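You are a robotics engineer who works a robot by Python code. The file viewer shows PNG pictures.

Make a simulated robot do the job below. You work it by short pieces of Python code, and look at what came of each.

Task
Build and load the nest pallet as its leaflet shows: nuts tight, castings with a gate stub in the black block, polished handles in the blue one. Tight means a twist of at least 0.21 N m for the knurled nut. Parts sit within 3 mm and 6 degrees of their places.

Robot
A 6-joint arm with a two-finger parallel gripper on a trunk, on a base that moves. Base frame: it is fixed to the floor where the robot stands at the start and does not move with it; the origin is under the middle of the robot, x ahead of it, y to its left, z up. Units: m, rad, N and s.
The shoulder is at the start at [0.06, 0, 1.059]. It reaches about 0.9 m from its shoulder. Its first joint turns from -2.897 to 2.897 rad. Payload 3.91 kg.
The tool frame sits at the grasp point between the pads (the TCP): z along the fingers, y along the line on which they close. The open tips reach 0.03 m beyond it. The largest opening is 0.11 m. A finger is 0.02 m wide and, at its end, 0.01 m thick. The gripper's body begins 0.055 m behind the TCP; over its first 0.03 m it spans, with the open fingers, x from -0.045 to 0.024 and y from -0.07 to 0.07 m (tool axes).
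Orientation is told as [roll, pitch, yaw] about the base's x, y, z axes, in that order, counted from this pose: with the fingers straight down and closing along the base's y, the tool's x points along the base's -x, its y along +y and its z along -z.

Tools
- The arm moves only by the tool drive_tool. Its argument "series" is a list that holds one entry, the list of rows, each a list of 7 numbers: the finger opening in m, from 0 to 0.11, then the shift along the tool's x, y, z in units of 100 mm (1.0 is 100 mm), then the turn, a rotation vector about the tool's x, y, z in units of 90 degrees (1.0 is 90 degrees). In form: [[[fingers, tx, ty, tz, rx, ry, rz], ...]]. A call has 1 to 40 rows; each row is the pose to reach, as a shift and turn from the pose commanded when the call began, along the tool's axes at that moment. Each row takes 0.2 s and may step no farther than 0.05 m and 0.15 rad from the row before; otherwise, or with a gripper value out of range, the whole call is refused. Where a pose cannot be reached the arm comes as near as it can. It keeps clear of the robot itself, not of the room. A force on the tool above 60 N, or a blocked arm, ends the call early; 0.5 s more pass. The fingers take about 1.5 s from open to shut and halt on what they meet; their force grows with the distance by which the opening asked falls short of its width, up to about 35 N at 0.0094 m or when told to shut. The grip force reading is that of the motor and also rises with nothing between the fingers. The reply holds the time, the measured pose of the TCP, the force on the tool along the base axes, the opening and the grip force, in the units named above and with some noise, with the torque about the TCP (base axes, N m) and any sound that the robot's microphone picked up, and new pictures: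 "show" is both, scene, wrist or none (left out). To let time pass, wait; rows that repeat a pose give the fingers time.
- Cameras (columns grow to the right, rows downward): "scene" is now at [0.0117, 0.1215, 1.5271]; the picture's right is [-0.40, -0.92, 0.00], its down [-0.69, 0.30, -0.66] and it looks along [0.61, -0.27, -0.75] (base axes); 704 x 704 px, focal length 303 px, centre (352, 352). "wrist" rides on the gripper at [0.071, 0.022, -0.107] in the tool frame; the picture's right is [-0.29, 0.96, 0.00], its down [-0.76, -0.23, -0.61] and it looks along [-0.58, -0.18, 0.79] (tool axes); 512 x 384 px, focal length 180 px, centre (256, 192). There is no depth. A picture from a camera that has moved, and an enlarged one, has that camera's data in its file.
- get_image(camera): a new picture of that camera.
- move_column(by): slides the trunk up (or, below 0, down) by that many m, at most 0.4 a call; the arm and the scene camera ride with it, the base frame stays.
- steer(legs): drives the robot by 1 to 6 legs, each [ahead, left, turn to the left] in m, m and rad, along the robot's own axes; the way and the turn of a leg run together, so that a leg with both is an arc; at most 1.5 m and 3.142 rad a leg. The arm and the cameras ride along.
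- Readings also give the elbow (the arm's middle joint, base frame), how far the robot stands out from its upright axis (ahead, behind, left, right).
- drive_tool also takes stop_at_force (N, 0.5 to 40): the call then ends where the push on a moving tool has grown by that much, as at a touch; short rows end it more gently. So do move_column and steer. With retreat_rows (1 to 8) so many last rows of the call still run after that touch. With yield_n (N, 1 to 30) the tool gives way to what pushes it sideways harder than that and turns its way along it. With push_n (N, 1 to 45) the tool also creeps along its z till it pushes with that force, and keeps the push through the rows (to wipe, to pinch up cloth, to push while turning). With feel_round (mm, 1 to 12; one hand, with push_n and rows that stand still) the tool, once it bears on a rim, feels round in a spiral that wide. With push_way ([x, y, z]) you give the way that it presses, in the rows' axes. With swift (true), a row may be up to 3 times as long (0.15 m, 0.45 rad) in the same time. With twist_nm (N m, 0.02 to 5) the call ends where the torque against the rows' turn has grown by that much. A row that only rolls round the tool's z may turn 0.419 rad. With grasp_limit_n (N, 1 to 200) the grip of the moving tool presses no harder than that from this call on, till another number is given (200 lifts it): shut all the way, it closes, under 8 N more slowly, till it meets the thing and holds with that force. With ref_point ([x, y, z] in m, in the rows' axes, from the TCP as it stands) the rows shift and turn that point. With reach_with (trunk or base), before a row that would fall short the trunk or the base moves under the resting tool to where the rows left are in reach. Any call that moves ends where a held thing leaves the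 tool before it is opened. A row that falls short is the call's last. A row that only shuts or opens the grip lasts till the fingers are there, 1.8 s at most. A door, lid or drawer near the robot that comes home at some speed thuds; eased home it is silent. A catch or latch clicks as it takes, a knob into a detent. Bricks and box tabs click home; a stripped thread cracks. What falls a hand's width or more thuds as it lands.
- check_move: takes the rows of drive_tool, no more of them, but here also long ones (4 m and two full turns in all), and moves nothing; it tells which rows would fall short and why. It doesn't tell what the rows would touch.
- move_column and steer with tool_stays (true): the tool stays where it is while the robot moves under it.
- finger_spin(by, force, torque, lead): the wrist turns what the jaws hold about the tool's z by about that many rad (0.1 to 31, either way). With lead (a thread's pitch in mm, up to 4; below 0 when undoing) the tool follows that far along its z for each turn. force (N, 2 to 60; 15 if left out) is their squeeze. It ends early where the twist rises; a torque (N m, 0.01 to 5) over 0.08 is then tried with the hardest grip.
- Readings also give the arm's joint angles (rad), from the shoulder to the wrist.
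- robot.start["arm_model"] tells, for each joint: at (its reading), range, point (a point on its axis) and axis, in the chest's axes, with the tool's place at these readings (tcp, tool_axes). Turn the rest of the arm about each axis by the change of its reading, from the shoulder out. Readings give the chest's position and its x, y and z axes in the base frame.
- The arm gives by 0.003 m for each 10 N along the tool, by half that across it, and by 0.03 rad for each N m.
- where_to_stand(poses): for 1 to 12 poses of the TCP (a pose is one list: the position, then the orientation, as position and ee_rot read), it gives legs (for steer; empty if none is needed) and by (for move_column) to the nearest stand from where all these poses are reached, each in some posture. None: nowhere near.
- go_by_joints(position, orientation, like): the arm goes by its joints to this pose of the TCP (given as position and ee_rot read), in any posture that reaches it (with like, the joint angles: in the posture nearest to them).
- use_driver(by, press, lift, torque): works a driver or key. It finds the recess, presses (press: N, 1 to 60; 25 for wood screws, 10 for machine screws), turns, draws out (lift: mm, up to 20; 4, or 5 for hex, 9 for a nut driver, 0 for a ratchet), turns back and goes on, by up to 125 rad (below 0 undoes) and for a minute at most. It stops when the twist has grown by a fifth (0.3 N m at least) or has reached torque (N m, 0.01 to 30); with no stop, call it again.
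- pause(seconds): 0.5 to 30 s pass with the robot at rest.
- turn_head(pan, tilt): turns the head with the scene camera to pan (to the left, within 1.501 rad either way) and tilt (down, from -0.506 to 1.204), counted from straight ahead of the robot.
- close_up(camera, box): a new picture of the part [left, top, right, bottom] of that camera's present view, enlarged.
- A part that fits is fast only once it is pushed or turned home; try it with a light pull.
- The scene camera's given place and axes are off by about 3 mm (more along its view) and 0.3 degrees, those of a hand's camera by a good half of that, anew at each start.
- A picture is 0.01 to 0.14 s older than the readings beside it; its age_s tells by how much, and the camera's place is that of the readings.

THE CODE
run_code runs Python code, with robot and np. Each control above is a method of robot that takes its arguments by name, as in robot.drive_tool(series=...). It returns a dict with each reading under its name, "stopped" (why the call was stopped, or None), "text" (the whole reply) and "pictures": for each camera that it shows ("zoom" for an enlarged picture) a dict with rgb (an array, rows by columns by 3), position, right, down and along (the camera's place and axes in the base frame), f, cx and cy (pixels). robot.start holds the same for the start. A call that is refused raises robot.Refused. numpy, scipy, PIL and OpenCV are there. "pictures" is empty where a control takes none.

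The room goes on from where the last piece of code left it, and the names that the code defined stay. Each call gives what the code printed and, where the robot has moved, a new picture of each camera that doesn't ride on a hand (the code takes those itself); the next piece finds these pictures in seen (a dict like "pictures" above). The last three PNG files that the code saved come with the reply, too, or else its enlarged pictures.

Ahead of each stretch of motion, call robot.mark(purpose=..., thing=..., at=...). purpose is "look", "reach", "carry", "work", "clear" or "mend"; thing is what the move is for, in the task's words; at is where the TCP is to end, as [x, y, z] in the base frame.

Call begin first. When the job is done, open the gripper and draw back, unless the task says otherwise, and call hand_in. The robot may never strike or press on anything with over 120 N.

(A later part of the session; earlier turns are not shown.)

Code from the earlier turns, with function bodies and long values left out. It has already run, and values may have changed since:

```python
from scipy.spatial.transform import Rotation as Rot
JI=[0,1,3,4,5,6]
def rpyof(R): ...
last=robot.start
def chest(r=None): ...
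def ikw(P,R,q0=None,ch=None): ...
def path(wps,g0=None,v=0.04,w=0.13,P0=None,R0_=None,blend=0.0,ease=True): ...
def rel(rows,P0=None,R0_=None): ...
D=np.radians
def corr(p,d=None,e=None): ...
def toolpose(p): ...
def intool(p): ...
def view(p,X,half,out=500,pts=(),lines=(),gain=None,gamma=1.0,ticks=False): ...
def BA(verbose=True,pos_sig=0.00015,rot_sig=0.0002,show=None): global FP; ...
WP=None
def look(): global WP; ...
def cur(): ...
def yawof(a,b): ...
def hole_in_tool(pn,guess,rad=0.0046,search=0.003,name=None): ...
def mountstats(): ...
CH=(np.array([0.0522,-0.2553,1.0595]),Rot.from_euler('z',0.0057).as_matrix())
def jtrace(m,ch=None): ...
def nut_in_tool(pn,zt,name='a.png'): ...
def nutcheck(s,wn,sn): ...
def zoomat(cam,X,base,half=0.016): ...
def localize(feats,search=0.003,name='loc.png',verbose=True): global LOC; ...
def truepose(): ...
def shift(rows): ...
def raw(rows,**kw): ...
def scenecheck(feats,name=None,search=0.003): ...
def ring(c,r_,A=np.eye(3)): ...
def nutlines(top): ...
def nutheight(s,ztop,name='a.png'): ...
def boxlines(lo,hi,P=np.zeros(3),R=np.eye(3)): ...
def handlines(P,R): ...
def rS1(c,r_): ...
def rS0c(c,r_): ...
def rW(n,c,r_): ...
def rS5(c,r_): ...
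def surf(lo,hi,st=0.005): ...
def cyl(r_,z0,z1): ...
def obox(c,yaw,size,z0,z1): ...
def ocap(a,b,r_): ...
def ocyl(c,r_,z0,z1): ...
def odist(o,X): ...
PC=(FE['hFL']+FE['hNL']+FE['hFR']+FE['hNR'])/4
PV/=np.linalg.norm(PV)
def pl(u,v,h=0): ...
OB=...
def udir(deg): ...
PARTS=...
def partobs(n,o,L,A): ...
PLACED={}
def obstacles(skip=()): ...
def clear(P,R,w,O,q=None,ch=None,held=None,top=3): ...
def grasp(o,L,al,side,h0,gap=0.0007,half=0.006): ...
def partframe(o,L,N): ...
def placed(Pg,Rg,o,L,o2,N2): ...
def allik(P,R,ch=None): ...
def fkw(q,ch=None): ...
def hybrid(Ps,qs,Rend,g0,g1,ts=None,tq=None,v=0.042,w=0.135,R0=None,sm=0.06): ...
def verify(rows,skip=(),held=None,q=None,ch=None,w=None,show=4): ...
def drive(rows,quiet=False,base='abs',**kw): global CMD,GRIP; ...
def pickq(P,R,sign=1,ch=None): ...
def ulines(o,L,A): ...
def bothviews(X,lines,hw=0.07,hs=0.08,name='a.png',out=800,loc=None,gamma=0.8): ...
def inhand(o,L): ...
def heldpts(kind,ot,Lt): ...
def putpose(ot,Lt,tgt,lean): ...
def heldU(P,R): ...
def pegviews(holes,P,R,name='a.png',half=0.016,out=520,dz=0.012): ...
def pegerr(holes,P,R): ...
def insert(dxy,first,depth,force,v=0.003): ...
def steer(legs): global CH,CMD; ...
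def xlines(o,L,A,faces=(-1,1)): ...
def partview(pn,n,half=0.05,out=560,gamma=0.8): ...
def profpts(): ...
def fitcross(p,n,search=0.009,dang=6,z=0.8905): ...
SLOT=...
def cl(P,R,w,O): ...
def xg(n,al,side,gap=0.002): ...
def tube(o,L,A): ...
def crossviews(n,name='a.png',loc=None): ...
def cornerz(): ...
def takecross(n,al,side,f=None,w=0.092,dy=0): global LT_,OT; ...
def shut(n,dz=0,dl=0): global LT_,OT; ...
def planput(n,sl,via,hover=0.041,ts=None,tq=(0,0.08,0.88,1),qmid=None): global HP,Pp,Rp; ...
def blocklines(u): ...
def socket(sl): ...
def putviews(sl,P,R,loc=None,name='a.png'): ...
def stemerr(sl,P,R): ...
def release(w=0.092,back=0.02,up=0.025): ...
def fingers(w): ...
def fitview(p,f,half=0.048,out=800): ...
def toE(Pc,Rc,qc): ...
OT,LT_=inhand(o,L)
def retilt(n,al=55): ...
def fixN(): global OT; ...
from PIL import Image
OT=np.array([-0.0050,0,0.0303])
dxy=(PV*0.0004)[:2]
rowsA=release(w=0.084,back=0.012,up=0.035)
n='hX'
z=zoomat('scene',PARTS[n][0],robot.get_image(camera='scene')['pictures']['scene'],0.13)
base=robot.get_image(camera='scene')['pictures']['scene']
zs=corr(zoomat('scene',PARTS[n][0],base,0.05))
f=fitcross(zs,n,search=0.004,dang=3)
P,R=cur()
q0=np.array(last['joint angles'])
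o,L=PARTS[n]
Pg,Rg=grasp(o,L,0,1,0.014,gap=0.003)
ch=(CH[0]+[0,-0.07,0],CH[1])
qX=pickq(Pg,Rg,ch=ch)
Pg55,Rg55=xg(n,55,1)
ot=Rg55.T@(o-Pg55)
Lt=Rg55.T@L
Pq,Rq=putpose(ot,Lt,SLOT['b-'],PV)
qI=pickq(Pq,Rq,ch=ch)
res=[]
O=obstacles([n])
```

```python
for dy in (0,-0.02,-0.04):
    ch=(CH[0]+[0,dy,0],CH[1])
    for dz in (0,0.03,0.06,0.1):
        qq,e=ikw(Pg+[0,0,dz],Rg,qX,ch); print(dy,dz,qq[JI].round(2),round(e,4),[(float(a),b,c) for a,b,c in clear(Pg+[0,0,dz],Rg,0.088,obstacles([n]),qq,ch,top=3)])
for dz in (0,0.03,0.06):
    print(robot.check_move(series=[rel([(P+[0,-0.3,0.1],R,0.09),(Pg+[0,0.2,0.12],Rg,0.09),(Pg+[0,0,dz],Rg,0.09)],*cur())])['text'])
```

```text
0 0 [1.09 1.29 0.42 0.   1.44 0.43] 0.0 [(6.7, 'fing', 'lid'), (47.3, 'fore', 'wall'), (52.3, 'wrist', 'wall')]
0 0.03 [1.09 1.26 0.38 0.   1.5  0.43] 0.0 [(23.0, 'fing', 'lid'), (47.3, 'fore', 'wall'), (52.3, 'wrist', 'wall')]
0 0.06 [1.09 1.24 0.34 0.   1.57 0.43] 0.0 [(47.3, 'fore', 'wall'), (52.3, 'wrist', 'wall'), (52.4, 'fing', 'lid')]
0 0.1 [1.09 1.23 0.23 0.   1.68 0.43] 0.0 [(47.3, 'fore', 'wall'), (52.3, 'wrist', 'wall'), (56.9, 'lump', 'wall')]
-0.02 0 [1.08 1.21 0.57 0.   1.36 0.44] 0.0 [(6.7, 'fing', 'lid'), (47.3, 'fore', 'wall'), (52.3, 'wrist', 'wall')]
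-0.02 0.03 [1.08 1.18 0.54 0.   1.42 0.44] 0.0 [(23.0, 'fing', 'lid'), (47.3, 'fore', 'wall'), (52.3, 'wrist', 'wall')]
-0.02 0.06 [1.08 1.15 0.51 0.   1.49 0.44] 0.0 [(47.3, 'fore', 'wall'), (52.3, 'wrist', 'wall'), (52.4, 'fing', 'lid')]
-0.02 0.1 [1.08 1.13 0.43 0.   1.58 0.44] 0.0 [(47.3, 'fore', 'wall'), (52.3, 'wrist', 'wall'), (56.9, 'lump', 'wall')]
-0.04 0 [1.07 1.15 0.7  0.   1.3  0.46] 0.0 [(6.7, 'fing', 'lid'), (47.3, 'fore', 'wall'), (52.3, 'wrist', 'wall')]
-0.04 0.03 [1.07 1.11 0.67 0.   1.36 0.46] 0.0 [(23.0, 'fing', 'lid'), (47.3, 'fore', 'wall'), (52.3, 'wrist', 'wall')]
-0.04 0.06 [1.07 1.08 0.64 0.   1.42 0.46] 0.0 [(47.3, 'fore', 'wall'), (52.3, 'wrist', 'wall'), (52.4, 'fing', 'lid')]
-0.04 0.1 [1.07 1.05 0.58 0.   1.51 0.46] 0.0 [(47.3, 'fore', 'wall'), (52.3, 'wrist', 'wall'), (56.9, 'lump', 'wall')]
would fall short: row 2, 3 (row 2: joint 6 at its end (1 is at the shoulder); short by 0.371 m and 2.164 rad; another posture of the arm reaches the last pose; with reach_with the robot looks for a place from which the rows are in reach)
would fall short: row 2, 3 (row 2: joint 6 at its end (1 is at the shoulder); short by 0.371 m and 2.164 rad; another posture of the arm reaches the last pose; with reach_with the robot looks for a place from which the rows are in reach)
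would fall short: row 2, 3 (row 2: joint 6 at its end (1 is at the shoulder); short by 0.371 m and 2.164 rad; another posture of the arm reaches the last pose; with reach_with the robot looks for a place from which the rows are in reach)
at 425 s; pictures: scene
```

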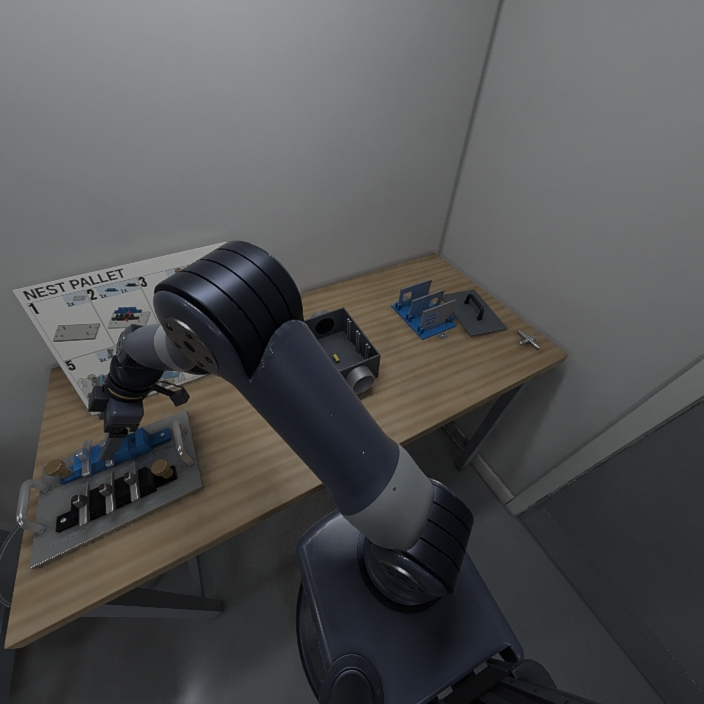

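```python
Ppre=Pg+[0,0,0.028]
qg,e=ikw(Ppre,Rg,qX,CH)
Pm=np.array([0.50,-0.39,1.10]); 
qm=np.array([0.15,0.35,0,1.65,0.3,0.95,-0.4]); print(fkw(qm)[0],np.degrees(rpyof(fkw(qm)[1])))
rows=hybrid([P,P+[0,-0.03,0.04],[0.52,-0.10,1.08],[0.50,-0.42,1.09],[0.46,-0.72,1.05],Ppre+[-0.012,0.04,0.05],Ppre+[0,0,0.022],Ppre],[q0,q0,qm,qg,qg],Rg,0.084,0.088,ts=[0,0.05,0.2,0.45,0.68,0.86,0.94,1],tq=[0,0.02,0.45,0.9,1],sm=0.05,v=0.046,w=0.14)
q=verify(rows,[],show=8)
qq=q0.copy()
for p_,r_,g in rows:
    qq,e=ikw(p_,r_,qq,CH); print(p_.round(3),np.degrees(rpyof(r_)).round(0),qq[JI].round(2))
print(robot.check_move(series=[rel(rows+[(Pg,Rg,0.088)],*cur())])['text'])
```

```text
[ 0.5876 -0.3357  1.0502] [ 10.892  -14.9608   4.5582]
rows 27 max joint step 0.21 min|j6| 0.84 end q [1.09 1.26 0.39 0.   1.5  0.43] [((19.6, 26), ('fing', 'hXw')), ((21.1, 26), ('fing', 'lid')), ((36.6, 0), ('fing', 'hEs')), ((40.7, 26), ('fing', 'hXs')), ((43.8, 0), ('fing', 'hDs')), ((44.0, 0), ('fing', 'hEw')), ((44.9, 0), ('fing', 'hAs')), ((47.3, 26), ('fore', 'wall'))]
[0.541 0.098 1.008] [  1. -41.  94.] [-0.62  0.71  1.38  0.85  0.84 -1.54]
[0.538 0.059 1.031] [  4. -39.  85.] [-0.57  0.6   1.47  0.8   0.84 -1.4 ]
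[0.533 0.017 1.047] [  6. -37.  77.] [-0.52  0.5   1.55  0.74  0.85 -1.28]
[ 0.528 -0.027  1.06 ] [  8. -34.  69.] [-0.45  0.41  1.63  0.69  0.87 -1.18]
[ 0.524 -0.071  1.071] [ 10. -32.  61.] [-0.38  0.32  1.69  0.64  0.9  -1.08]
[ 0.52  -0.116  1.078] [ 11. -29.  54.] [-0.29  0.25  1.75  0.59  0.93 -1.  ]
[ 0.516 -0.161  1.082] [ 12. -27.  46.] [-0.19  0.2   1.79  0.55  0.96 -0.93]
[ 0.513 -0.207  1.083] [ 13. -25.  39.] [-0.08  0.16  1.82  0.51  0.99 -0.88]
[ 0.51  -0.253  1.085] [ 13. -22.  32.] [ 0.03  0.13  1.83  0.47  1.03 -0.83]
[ 0.508 -0.298  1.086] [ 13. -20.  24.] [ 0.15  0.11  1.83  0.43  1.06 -0.79]
[ 0.505 -0.344  1.088] [ 12. -18.  17.] [ 0.26  0.11  1.82  0.39  1.09 -0.75]
[ 0.502 -0.389  1.088] [ 12. -16.  10.] [ 0.38  0.13  1.79  0.36  1.11 -0.71]
[ 0.497 -0.435  1.086] [ 11. -14.   3.] [ 0.49  0.16  1.76  0.33  1.13 -0.68]
[ 0.492 -0.48   1.082] [ 11. -13.  -4.] [ 0.59  0.2   1.72  0.3   1.14 -0.65]
[ 0.486 -0.525  1.076] [ 11. -11. -11.] [ 0.69  0.26  1.67  0.28  1.15 -0.62]
[ 0.48 -0.57  1.07] [ 10. -10. -17.] [ 0.77  0.33  1.6   0.26  1.16 -0.58]
[ 0.474 -0.615  1.064] [ 10.  -8. -24.] [ 0.85  0.4   1.52  0.24  1.18 -0.52]
[ 0.468 -0.66   1.058] [  9.  -7. -31.] [ 0.91  0.48  1.42  0.21  1.2  -0.45]
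[ 0.463 -0.704  1.05 ] [  8.  -5. -38.] [ 0.97  0.57  1.31  0.18  1.22 -0.36]
[ 0.459 -0.744  1.04 ] [  7.  -4. -46.] [ 1.    0.65  1.21  0.15  1.24 -0.25]
[ 0.457 -0.777  1.028] [  6.  -3. -54.] [ 1.03  0.74  1.1   0.12  1.27 -0.12]
[ 0.455 -0.809  1.016] [  5.  -2. -61.] [1.05 0.82 0.99 0.09 1.3  0.  ]
[ 0.454 -0.84   1.004] [  3.  -1. -69.] [1.07 0.92 0.86 0.06 1.34 0.13]
[ 0.455 -0.868  0.991] [  2.  -0. -77.] [1.08 1.01 0.72 0.03 1.4  0.26]
[ 0.459 -0.9    0.972] [  0.  -0. -85.] [1.09 1.15 0.51 0.01 1.48 0.39]
[ 0.464 -0.916  0.951] [ -0.  -0. -87.] [1.09 1.25 0.37 0.   1.52 0.43]
[ 0.464 -0.916  0.94 ] [  0.   0. -87.] [1.09 1.26 0.39 0.   1.5  0.43]
would fall short: row 26 (row 26: joint 3 at its end (1 is at the shoulder); short by 0.022 m and 4.712 rad; another posture of the arm reaches the last pose; with reach_with the robot looks for a place from which the rows are in reach)
at 425 s; pictures: scene
```

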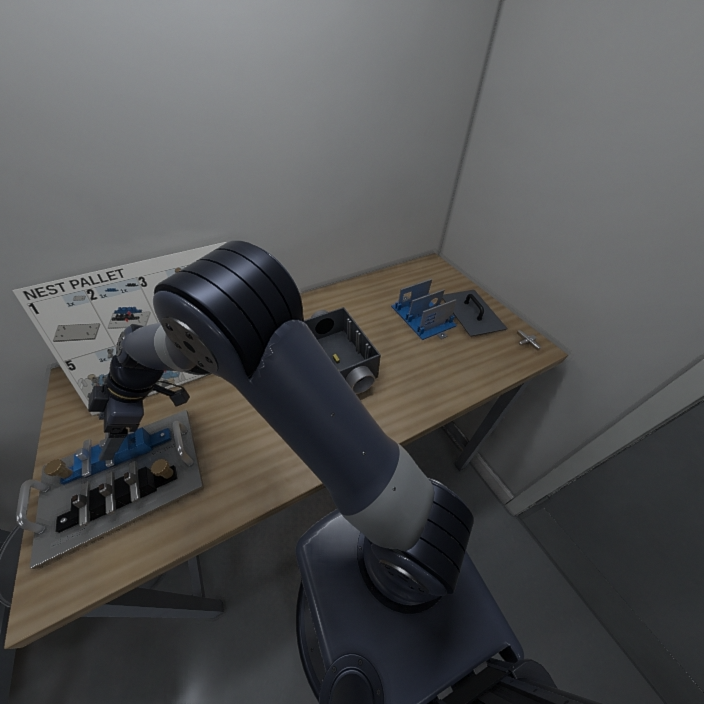

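```python
rel0=rel
def rel(rows,P0,R0):
    ser=rel0(rows,P0,R0); prev=np.zeros(3)
    for s in ser:
        v=np.array(s[4:]); nv=np.linalg.norm(v)
        if nv>1e-6:
            alt=v-4*v/nv
            if np.linalg.norm(alt-prev)<np.linalg.norm(v-prev): v=alt
        s[4:]=[float(x) for x in v]; prev=v
    return ser
ser=rel(rows+[(Pg,Rg,0.088)],*cur()); print(np.round(ser[-5:],3))
print(robot.check_move(series=[ser])['text'])
```

```text
[[ 0.088  7.259  1.759 -6.396  0.678  0.016  1.786]
 [ 0.088  7.622  1.743 -6.465  0.705 -0.005  1.869]
 [ 0.088  7.887  1.709 -6.418  0.712 -0.012  1.892]
 [ 0.088  7.963  1.709 -6.333  0.712 -0.012  1.892]
 [ 0.088  8.148  1.709 -6.122  0.712 -0.012  1.892]]
every row is in reach
at 425 s; pictures: scene
```

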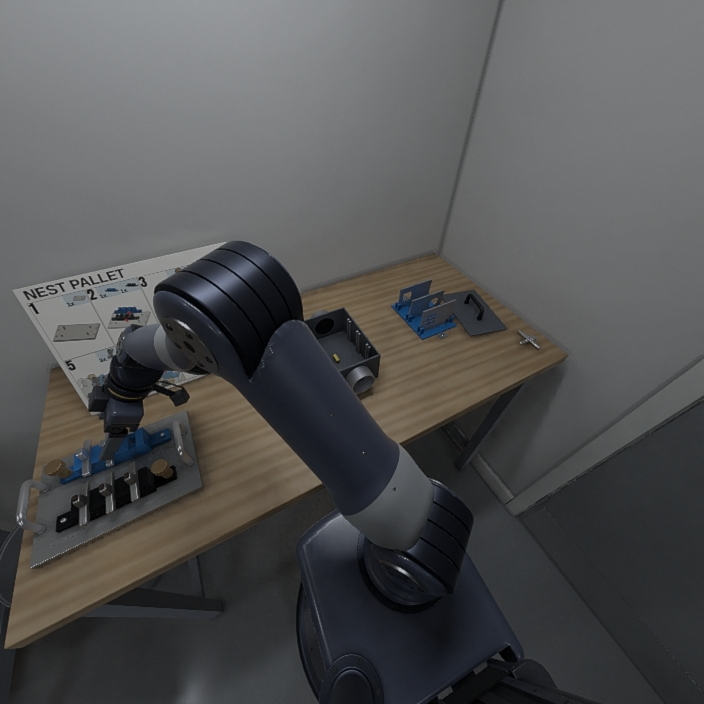

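```python
robot.mark(purpose='reach',thing='last polished handle',at=Pg.tolist())
r=drive(rows)
print(chest())
zw=corr(zoomat('wrist',PARTS[n][0],WP,0.045)); f=fitcross(zw,n,search=0.005,dang=3)
print((f[0]-PARTS[n][0])*1000,np.degrees(np.arctan2(f[1][1],f[1][0])))
old=PARTS[n]; PARTS[n]=f; crossviews(n)
Image.fromarray(WP['rgb']).save('w.png')
```

```text
{'stopped': None, 'time_s': 430.7, 'position': [0.464, -0.9183, 0.9393], 'ee_rot': [0.0, 0.005, -1.517], 'ft_force': [0.7, -0.6, 0.0], 'torque': [0.03, -0.01, 0.03], 'grip_width': 0.0874, 'gripper_force': 0.0, 'joint angles': [1.094, 1.26, 0.0, 0.377, 0.002, 1.508, 0.429]}
  | joints allow a turn about the tool's z of: [2.443, -3.316]
  pose [ 0.4646 -0.9173  0.9402] [  0.07   0.27 -86.91] err mm [ 0.45 -1.18  0.24] deg [ 0.27 -0.06 -0.15]
(array([ 0.0939, -0.3267,  1.0588]), array([[ 1.    , -0.0066,  0.0005],
       [ 0.0066,  1.    , -0.0011],
       [-0.0005,  0.0011,  1.    ]]))
[0.0615 1.6414 0.    ] 93.32656799290515
at 431 s; pictures: scene, a.png, w.png
```

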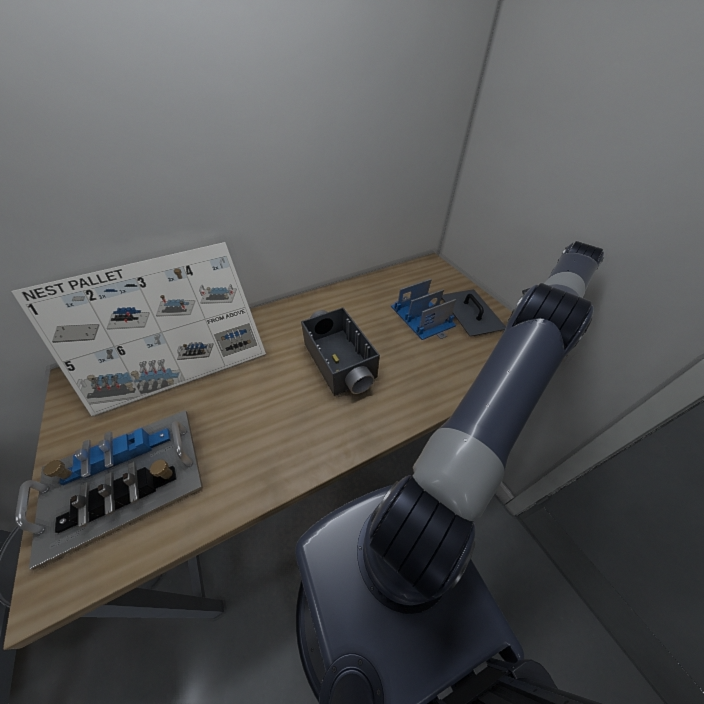

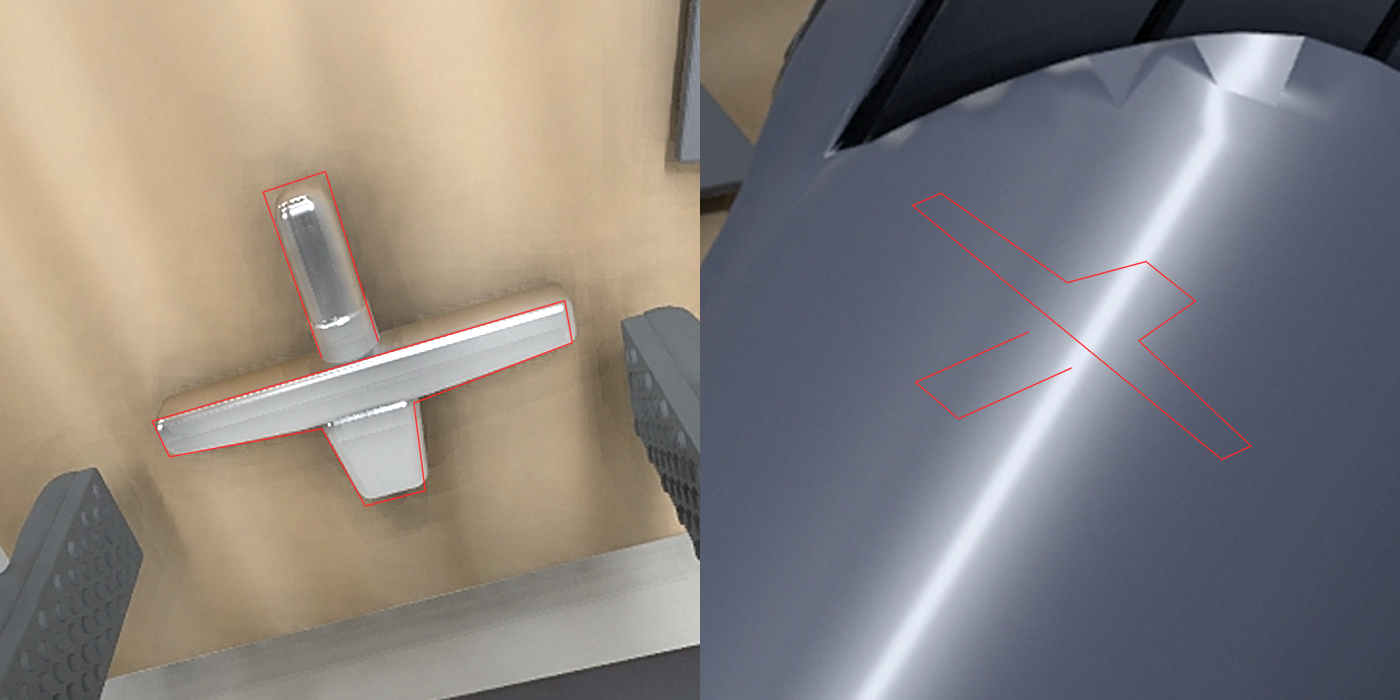

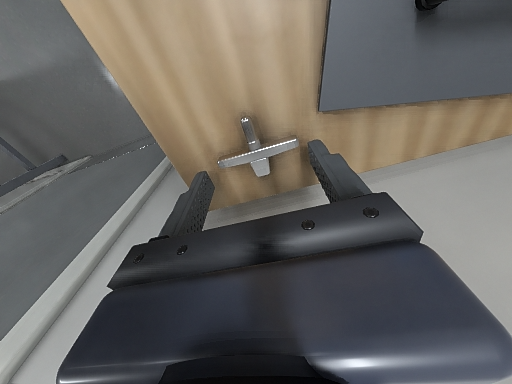

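```python
cam=corr(WP)
def ray(c,u,v,z):
    d=np.array(c['along'])+np.array(c['right'])*(u-c['cx'])/c['f']+np.array(c['down'])*(v-c['cy'])/c['f']; p=np.array(c['position']); return p+d*(z-p[2])/d[2]
zl=corr(zoomat('wrist',np.array([0.524,-0.899,0.885]),WP,0.03))
Image.fromarray(zl['rgb']).save('b.png')
print(ray(cam,319.5,111,0.89),ray(cam,319.5,111,0.884))
Pg,Rg=grasp(*PARTS[n],0,1,0.014,gap=0.003); print(Pg,clear(Pg,Rg,0.088,obstacles([n]),top=2))
base=robot.get_image(camera='scene')['pictures']['scene']
z=zoomat('scene',np.r_[PC[:2],0.92],base,0.17); Image.fromarray(z['rgb']).save('a.png')
```

```text
[ 0.5239 -0.8901  0.89  ] [ 0.5255 -0.8919  0.884 ]
[ 0.4642 -0.9144  0.912 ] [(np.float64(6.2), 'fing', 'lid'), (np.float64(54.0), 'wrist', 'wall')]
at 431 s; pictures: b.png, a.png
```

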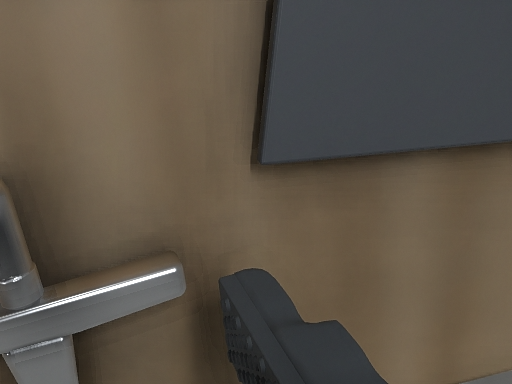

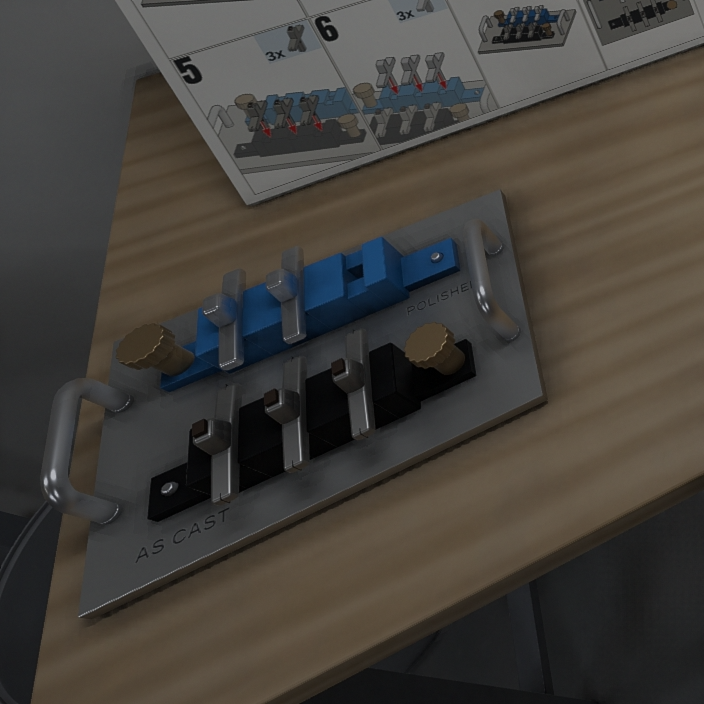

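```python
Pg,Rg=grasp(*PARTS[n],0,1,0.014,gap=0.0028)
drive(path([(Pg,Rg,0.088)],v=0.009),base='rel',stop_at_force=8); print(cornerz())
zw=corr(zoomat('wrist',PARTS[n][0],WP,0.045)); f=fitcross(zw,n,search=0.004,dang=3); P,R=cur()
print((f[0]-PARTS[n][0])*1000,np.degrees(np.arctan2(f[1][1],f[1][0])),'in tool',(R.T@(f[0]-P)*1000).round(1))
PARTS[n]=f; crossviews(n)
```

```text
{'stopped': None, 'time_s': 433.2, 'position': [0.4639, -0.9127, 0.9111], 'ee_rot': [-0.004, -0.002, -1.506], 'ft_force': [0.4, 0.4, 0.1], 'torque': [-0.01, 0.04, 0.0], 'grip_width': 0.0874, 'gripper_force': 0.0, 'joint angles': [1.089, 1.26, 0.0, 0.464, -0.003, 1.414, 0.426]}
  | joints allow a turn about the tool's z of: [2.443, -3.316]
  pose [ 0.4623 -0.9122  0.9111] [ -0.2   -0.11 -86.27] err mm [-1.87  2.25 -0.68] deg [-0.13  0.2   0.41]
[np.float64(0.8813), np.float64(0.8809)]
[-1.7446 -0.044   0.    ] 93.41047607492135 in tool [ 1.8  0.1 26.1]
at 433 s; pictures: scene, a.png
```

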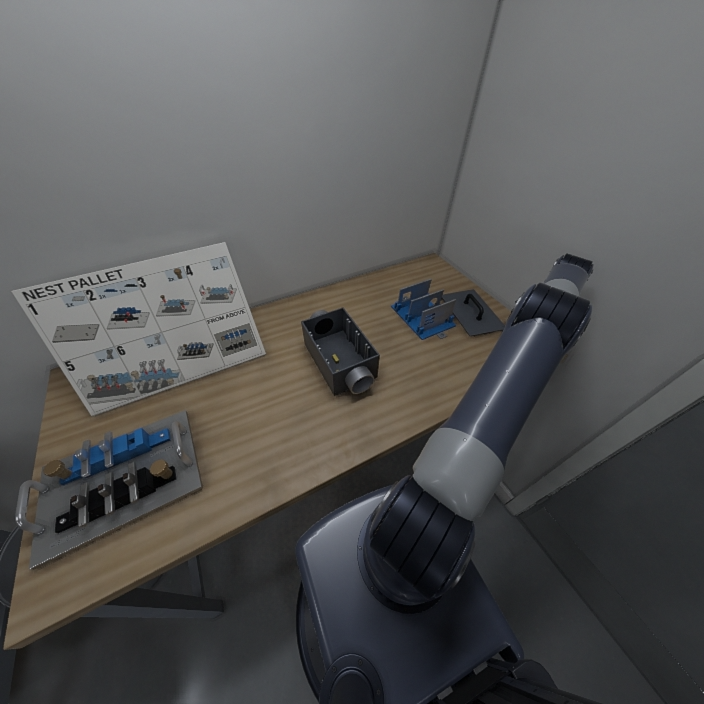

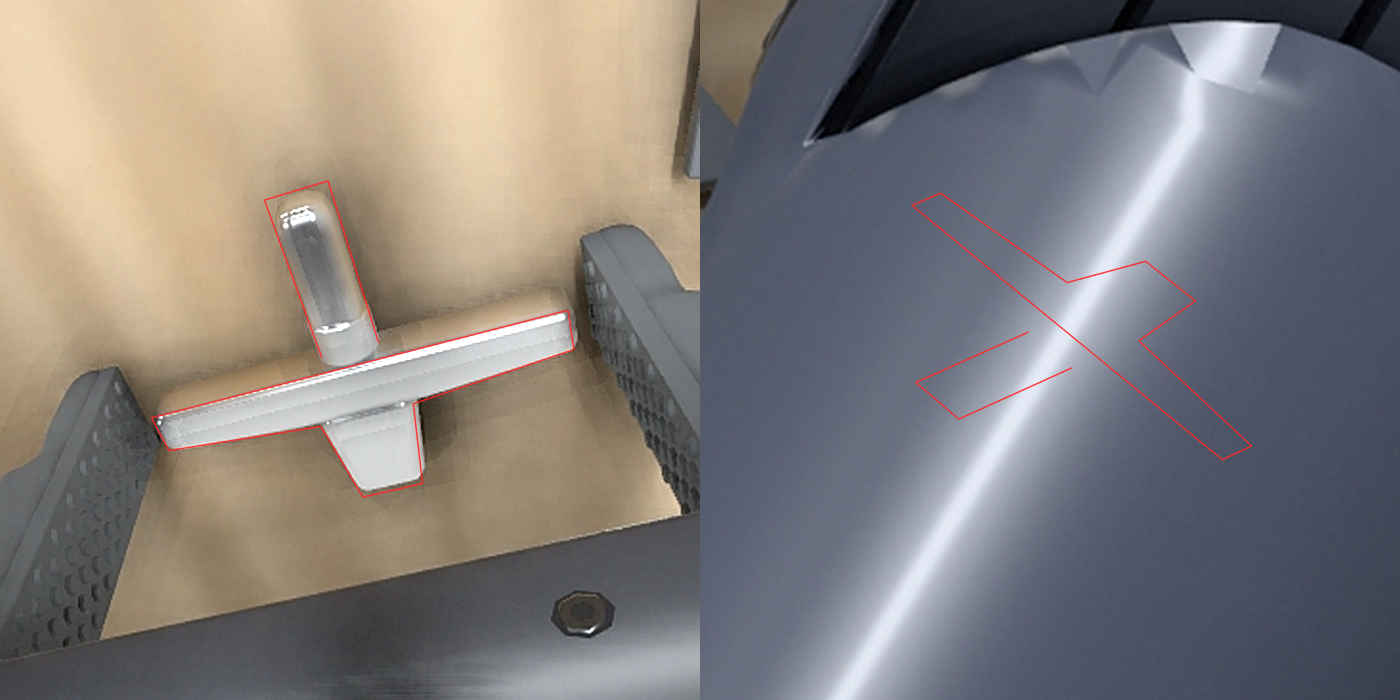

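```python
shut(n)
P,R=cur(); q0=np.array(last['joint angles']); O=obstacles([n])
Pg55,Rg55=xg(n,55,1); ot=Rg55.T@(PARTS[n][0]-Pg55); Lt=Rg55.T@PARTS[n][1]
Pq,Rq=putpose(ot,Lt,SLOT['b-'],PV); qI=pickq(Pq,Rq)
res=[]
for x in (0.42,0.44,0.46,0.48):
  for y in (-0.60,-0.58,-0.56,-0.54):
    for a in (160,170,180,190):
        oo=np.array([x,y,0.885]); LL=udir(a)
        P1,R1=grasp(oo,LL,0,1,0.014,gap=0.003); P2,R2=grasp(oo,LL,D(55),1,0.003,gap=0.002)
        q1,e1=ikw(P1,R1,np.array([0.6,0.6,0,1.8,0,0.7,-0.5]),CH)
        q2,e2=ikw(P2,R2,q1,CH)
        if e1>5e-4 or e2>5e-4 or abs(q2[5])>1.85 or q1[5]<0.3: continue
        O2={k:v for k,v in O.items() if k!='table'}
        c=min(clear(P1,R1,0.094,O2,q1,CH,top=1)[0],clear(P2,R2,0.094,O2,q2,CH,top=1)[0])
        cost=np.abs(q1-q0).max()+np.abs(q2-q1).max()+np.abs(qI-q2).max()
        if c[0]>35: res.append((round(float(cost),2),x,y,a,float(c[0]),c[1:],q1[JI].round(2).tolist(),q2[JI].round(2).tolist()))
for r_ in sorted(res)[:20]: print(r_)
print(OB['table'])
base=robot.get_image(camera='scene')['pictures']['scene']
z=zoomat('scene',np.array([0.5,-0.56,0.88]),base,0.17); Image.fromarray(z['rgb']).save('b.png')
```

```text
{'stopped': None, 'time_s': 434.2, 'position': [0.4641, -0.9126, 0.9112], 'ee_rot': [0.003, -0.005, -1.508], 'ft_force': [0.8, 0.1, 0.2], 'torque': [-0.06, 0.02, -0.01], 'grip_width': 0.0792, 'gripper_force': 34.6, 'joint angles': [1.091, 1.257, 0.0, 0.469, 0.0, 1.408, 0.422]}
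  | mean force: [-0.14, -0.07, 0.13] | joints allow a turn about the tool's z of: [2.443, -3.316]
  pose [ 0.4637 -0.9127  0.9122] [  0.13  -0.28 -86.28] err mm [ 1.33 -0.47  1.08] deg [-0.15 -0.34 -0.01]
corner [np.float64(0.882), np.float64(0.8823)]
wing offset in tool y 0.9093012802384517
in hand [0.0007 0.     0.0272] [ 1.      0.     -0.0049]
(3.51, 0.44, -0.58, 190, 40.8, ('wrist', 'rack'), [0.73, 0.59, 1.79, 0.0, 0.77, -0.9], [0.45, 1.03, 1.28, -0.5, 1.68, -0.44])
(3.55, 0.42, -0.58, 190, 46.9, ('wrist', 'rack'), [0.77, 0.56, 1.84, 0.0, 0.75, -0.93], [0.47, 1.0, 1.36, -0.51, 1.63, -0.43])
(3.58, 0.44, -0.56, 180, 35.1, ('wrist', 'rack'), [0.69, 0.56, 1.83, 0.0, 0.75, -0.68], [0.47, 1.04, 1.25, -0.38, 1.74, -0.35])
(3.62, 0.42, -0.56, 180, 40.4, ('wrist', 'rack'), [0.73, 0.53, 1.88, 0.0, 0.73, -0.72], [0.49, 1.01, 1.32, -0.39, 1.7, -0.34])
('box', array([ 0.635, -0.33 ,  0.864]), array([[ 0.9973, -0.0732,  0.    ],
       [ 0.0732,  0.9973,  0.    ],
       [ 0.    ,  0.    ,  1.    ]]), array([0.3  , 0.635, 0.015]))
at 434 s; pictures: scene, a.png, b.png
```

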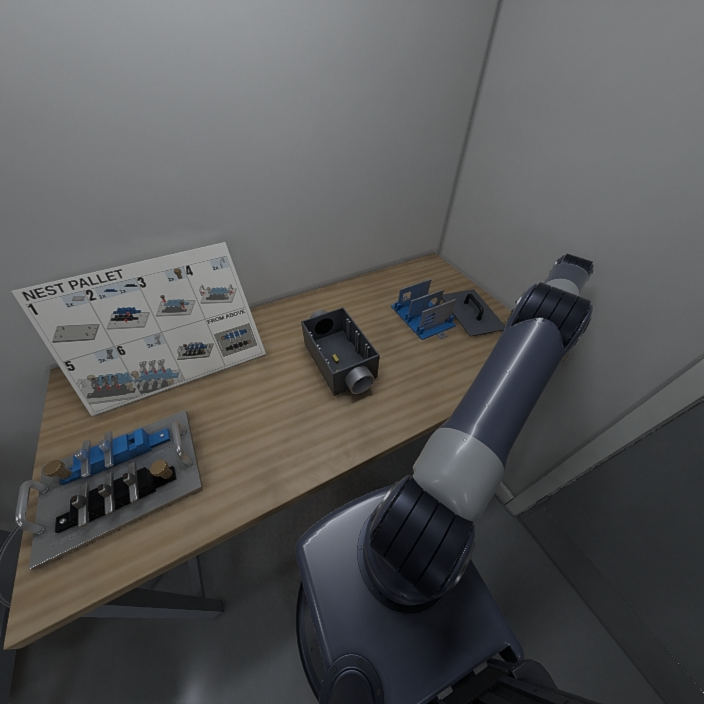

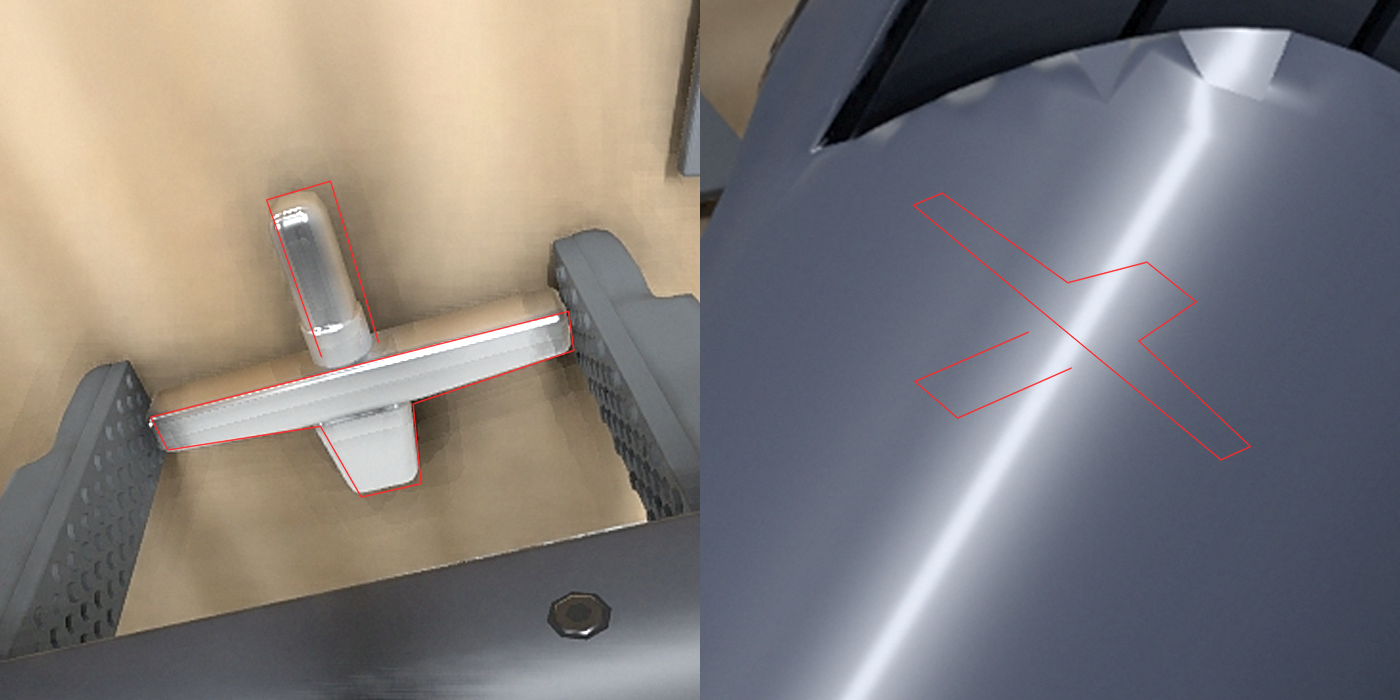

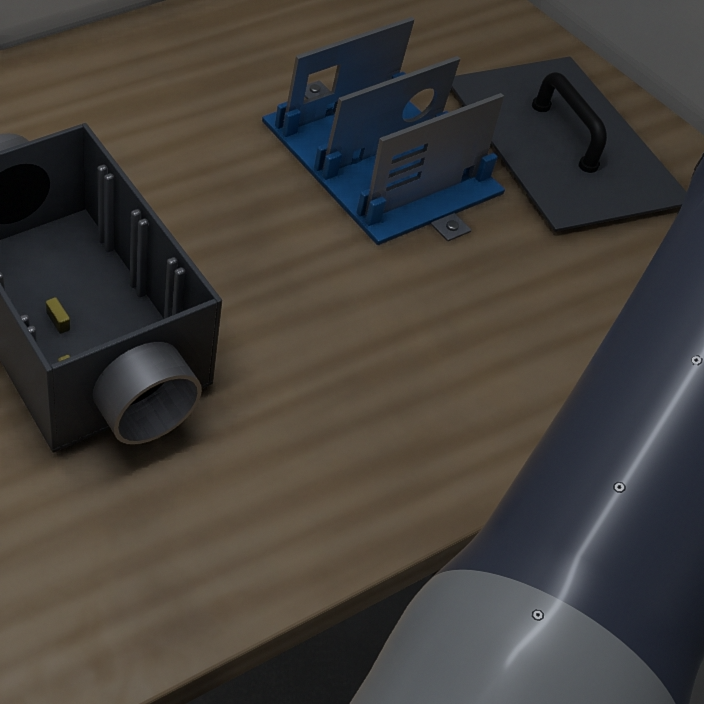

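```python
SPo,SPL=np.array([0.43,-0.58,0.885]),udir(190)
Rs=Rot.from_euler('z',np.arctan2(SPL[1],SPL[0])-np.arctan2(PARTS[n][1][1],PARTS[n][1][0])).as_matrix()@R
Ps=SPo-Rs@OT; Ph=Ps+[0,0,0.008]; qs_,e=ikw(Ph,Rs,np.array([0.75,0.58,0,1.8,0,0.76,-0.9]),CH); HP=heldpts('X',OT,LT_)
rows=hybrid([P,P+[-0.002,0.006,0.025],P+[-0.02,0.07,0.05],Ph+[0,-0.05,0.045],Ph+[0,0,0.015],Ph],[q0,q0,qs_,qs_],Rs,0,0,ts=[0,0.12,0.3,0.78,0.93,1],tq=[0,0.12,0.92,1],sm=0.05)
verify(rows,[n],held=HP,w=0.078,show=6)
ck=robot.check_move(series=[rel(rows,*cur())])['text']; print(ck)
if 'every row' in ck:
    robot.mark(purpose='carry',thing='last polished handle, to a free spot for the slanted grip',at=Ps.tolist())
    drive(rows)
    P,R=cur(); r=drive(path([(np.r_[P[:2],Ps[2]-0.003],R,0)],v=0.003,ease=False),base='rel',stop_at_force=3)
    print(cornerz())
    P,R=cur(); PARTS[n]=(np.r_[(P+R@OT)[:2],0.885],udir(np.degrees(np.arctan2(*(R@LT_)[1::-1])))); crossviews(n)
```

```text
rows 15 max joint step 0.17 min|j6| 0.78 end q [ 0.76  0.55  1.82  0.01  0.78 -0.94] [((7.9, 14), ('held', 'table')), ((17.8, 0), ('fing', 'lid')), ((25.3, 0), ('held', 'lid')), ((58.0, 0), ('fore', 'wall')), ((62.8, 0), ('wrist', 'wall')), ((67.3, 0), ('lump', 'wall'))]
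every row is in reach
{'stopped': None, 'time_s': 438.3, 'position': [0.4308, -0.5808, 0.9214], 'ee_rot': [0.004, -0.003, 0.186], 'ft_force': [0.1, -0.2, -1.7], 'torque': [0.0, 0.06, -0.04], 'grip_width': 0.0792, 'gripper_force': 35.2, 'joint angles': [0.754, 0.548, 0.0, 1.813, 0.007, 0.78, -0.939]}
  | joints allow a turn about the tool's z of: [3.84, -2.094]
  pose [ 0.432  -0.5821  0.92  ] [ 0.3  -0.07 10.76] err mm [ 1.46 -2.15 -0.23] deg [ 0.13  0.24 -0.04]
{'stopped': "stopped in row 4: the force on the tool changed by as much as was asked; the commanded pose now lies on the row's line, as far along as the tool got", 'time_s': 439.8, 'position': [0.4325, -0.5816, 0.9121], 'ee_rot': [0.004, -0.003, 0.186], 'ft_force': [0.0, 0.2, -1.6], 'torque': [0.0, 0.0, -0.01], 'grip_width': 0.0792, 'gripper_force': 35.0, 'joint angles': [0.75, 0.567, 0.0, 1.817, 0.007, 0.757, -0.935]}
  | joints allow a turn about the tool's z of: [3.84, -2.094]
  pose [ 0.4329 -0.5795  0.9118] [ 0.32 -0.14 10.6 ] err mm [0.9  2.56 2.55] deg [ 0.03 -0.07 -0.16]
[np.float64(0.8814), np.float64(0.882)]
at 440 s; pictures: scene, a.png
```

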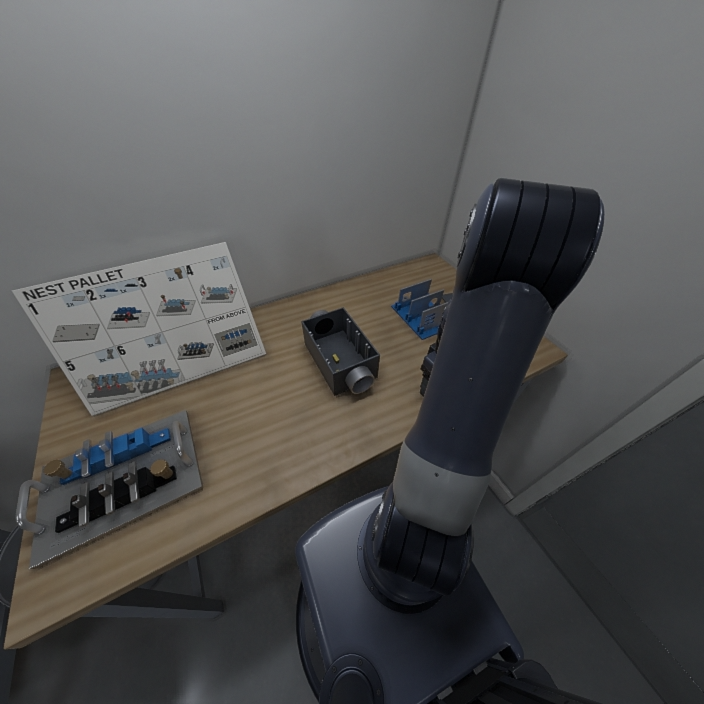

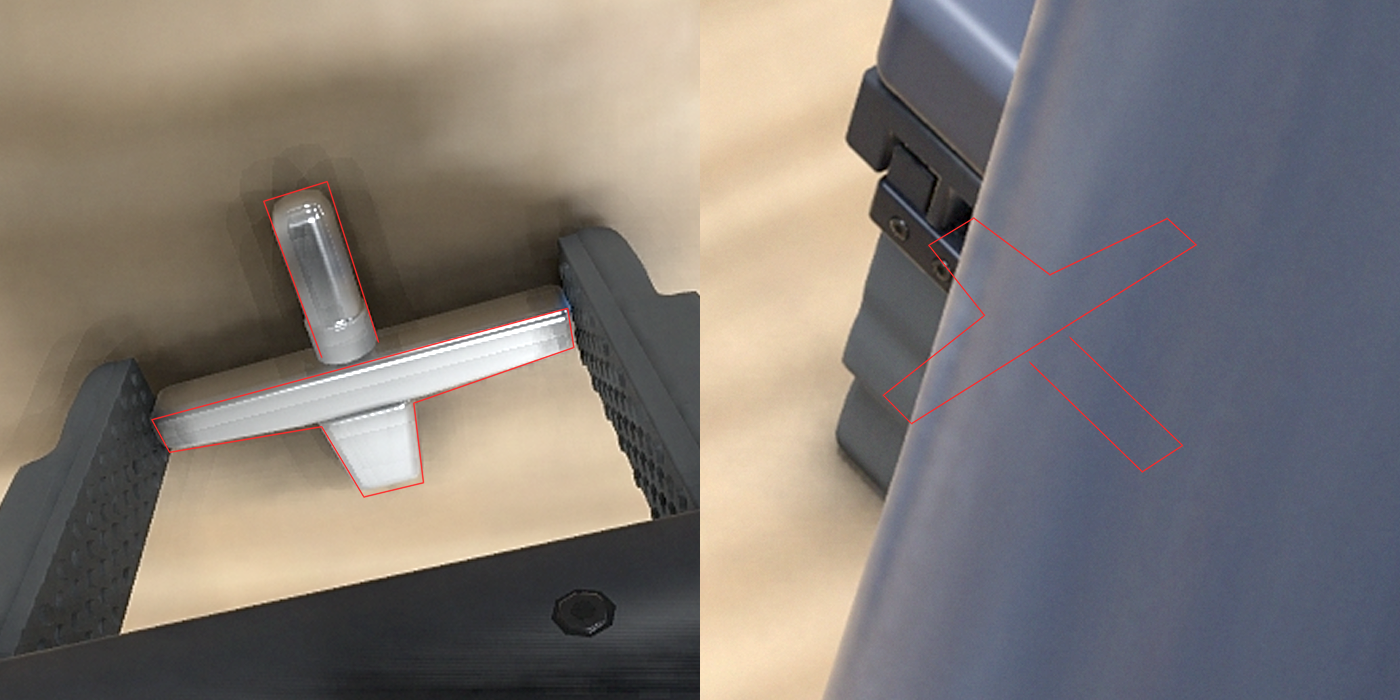

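```python
retilt('hX')
```

```text
rows 10 max joint step 0.15 min|j6| 0.76 end q [ 0.45  1.01  1.32 -0.51  1.65 -0.44] [((22.9, 9), ('lump', 'table')), ((40.1, 9), ('body', 'table')), ((45.2, 9), ('wrist', 'rack')), ((48.3, 8), ('fing', 'box'))]
{'stopped': None, 'time_s': 442.1, 'position': [0.4531, -0.5767, 0.907], 'ee_rot': [-0.001, 0.961, 0.185], 'ft_force': [-0.8, 0.3, 0.7], 'torque': [-0.02, 0.01, -0.01], 'grip_width': 0.094, 'gripper_force': 0.0, 'joint angles': [0.449, 1.005, 0.0, 1.326, -0.504, 1.655, -0.442]}
  | joints allow a turn about the tool's z of: [3.316, -2.443]
  pose [ 0.4513 -0.5752  0.9075] [-0.15 55.22 10.53] err mm [-1.78  0.47  0.34] deg [-0.13  0.2   0.06]
[np.float64(0.8823), np.float64(0.8821)]
[-3.1873 -1.4858  0.    ] -169.71085619554762 -169.3971605465775
hand - wanted (wing,stem,z) mm [ 1.8 -1.7  0.9]
at 442 s; pictures: scene, a.png
```

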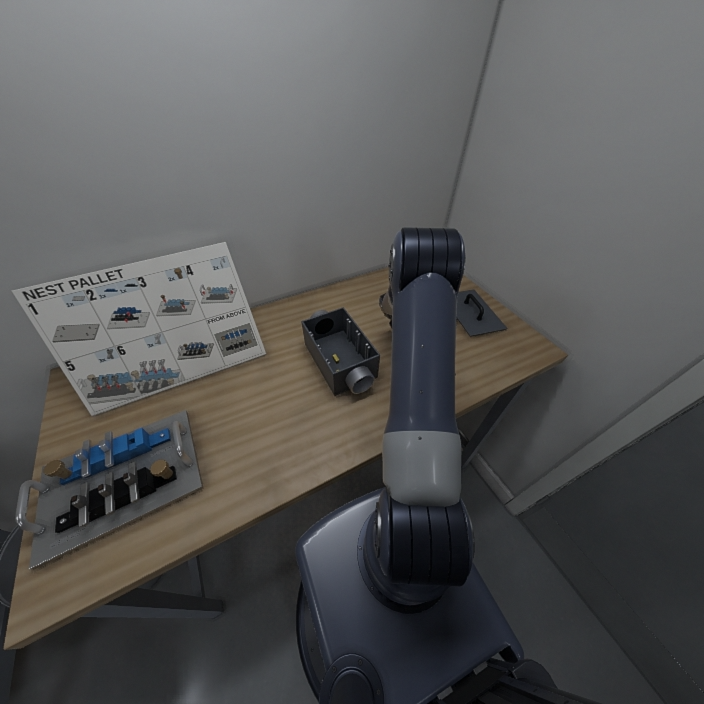

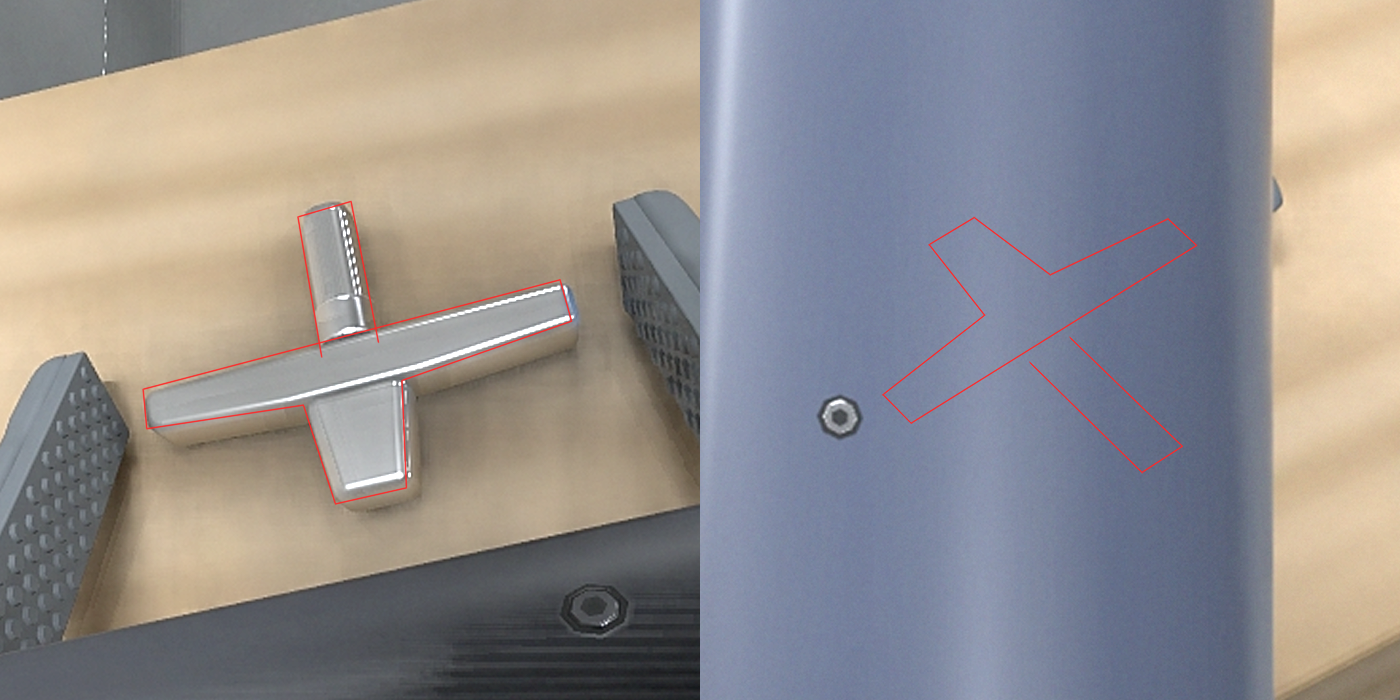

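```python
shut(n,dz=-0.0008,dl=0.0016); fixN(); print(OT,LT_)
rows=planput(n,'b-',lambda P,Ph:[P+[-0.005,0.02,0.13],[0.47,-0.38,1.075],[0.52,-0.08,1.07],Ph+[-0.003,-0.04,0.06]],hover=0.043,ts=[0,0.06,0.2,0.38,0.68,0.83,0.93,1],tq=(0,0.1,0.88,1))
print(robot.check_move(series=[rel(rows,*cur())])['text'])
qq=np.array(last['joint angles'])
for p_,r_,g in rows:
    qq,e=ikw(p_,r_,qq,CH); print(p_.round(3),np.degrees(rpyof(r_)).round(0),qq[JI].round(2))
```

```text
{'stopped': None, 'time_s': 443.4, 'position': [0.4516, -0.5766, 0.906], 'ee_rot': [-0.001, 0.961, 0.187], 'ft_force': [-0.1, -1.0, 1.7], 'torque': [0.07, 0.05, 0.01], 'grip_width': 0.0789, 'gripper_force': 34.6, 'joint angles': [0.45, 1.005, 0.0, 1.332, -0.506, 1.651, -0.442]}
  | joints allow a turn about the tool's z of: [3.316, -2.443]
  pose [ 0.4502 -0.5745  0.9069] [ 0.06 55.05 10.74] err mm [0.49 0.98 0.21] deg [ 0.15 -0.14  0.03]
corner [np.float64(0.8815), np.float64(0.8816)]
wing offset in tool y -0.6408140207380323
in hand [-0.0058  0.      0.03  ] [0.5729 0.     0.8196]
N fix 0
[-0.0058  0.      0.03  ] [0.5729 0.     0.8196]
rows 22 max joint step 0.12 min|j6| 0.85 end q [-0.61  0.72  1.38  0.72  0.85 -1.48] [((6.0, 21), ('held', 'blue')), ((20.2, 0), ('held', 'table')), ((26.5, 21), ('fing', 'hEw')), ((28.0, 20), ('held', 'hAs')), ((28.2, 21), ('held', 'hAw')), ((33.8, 21), ('fing', 'blue')), ((36.6, 21), ('fing', 'hEs'))]
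every row is in reach
[ 0.45  -0.574  0.927] [ 0. 55. 11.] [ 0.45  0.97  1.34 -0.51  1.68 -0.46]
[ 0.449 -0.569  0.967] [ 2. 54. 13.] [ 0.45  0.87  1.36 -0.5   1.73 -0.51]
[ 0.447 -0.561  1.004] [ 7. 49. 20.] [ 0.44  0.76  1.39 -0.47  1.73 -0.63]
[ 0.447 -0.547  1.031] [11. 44. 27.] [ 0.43  0.66  1.42 -0.43  1.73 -0.74]
[ 0.451 -0.513  1.046] [14. 38. 33.] [ 0.37  0.57  1.47 -0.35  1.71 -0.8 ]
[ 0.457 -0.474  1.055] [16. 33. 38.] [ 0.3   0.51  1.51 -0.28  1.7  -0.83]
[ 0.462 -0.435  1.063] [17. 28. 42.] [ 0.23  0.46  1.53 -0.2   1.68 -0.86]
[ 0.468 -0.395  1.071] [18. 23. 47.] [ 0.16  0.41  1.55 -0.12  1.67 -0.88]
[ 0.474 -0.356  1.074] [19. 17. 50.] [ 0.08  0.38  1.56 -0.05  1.64 -0.9 ]
[ 0.481 -0.316  1.074] [19. 12. 54.] [ 0.    0.36  1.57  0.03  1.6  -0.91]
[ 0.487 -0.276  1.073] [18.  7. 58.] [-0.08  0.36  1.57  0.09  1.55 -0.92]
[ 0.494 -0.236  1.073] [18.  2. 61.] [-0.15  0.36  1.56  0.16  1.49 -0.94]
[ 0.501 -0.196  1.072] [17. -2. 65.] [-0.22  0.37  1.55  0.22  1.44 -0.96]
[ 0.507 -0.156  1.071] [16. -7. 68.] [-0.29  0.39  1.53  0.27  1.38 -0.98]
[ 0.514 -0.117  1.071] [ 14. -12.  72.] [-0.36  0.41  1.5   0.32  1.32 -1.01]
[ 0.521 -0.077  1.068] [ 13. -16.  76.] [-0.42  0.44  1.47  0.38  1.25 -1.05]
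[ 0.527 -0.037  1.063] [ 10. -21.  80.] [-0.47  0.49  1.44  0.44  1.17 -1.12]
[0.534 0.002 1.057] [  7. -26.  85.] [-0.52  0.53  1.41  0.51  1.09 -1.2 ]
[0.54  0.04  1.046] [  3. -31.  91.] [-0.56  0.59  1.38  0.59  1.   -1.31]
[0.543 0.071 1.022] [  0. -35.  95.] [-0.6   0.66  1.37  0.68  0.91 -1.43]
[0.544 0.081 1.   ] [ -0. -35.  95.] [-0.61  0.71  1.37  0.71  0.87 -1.46]
[0.544 0.081 0.99 ] [  0. -35.  95.] [-0.61  0.72  1.38  0.72  0.85 -1.48]
at 443 s; pictures: scene, a.png
```

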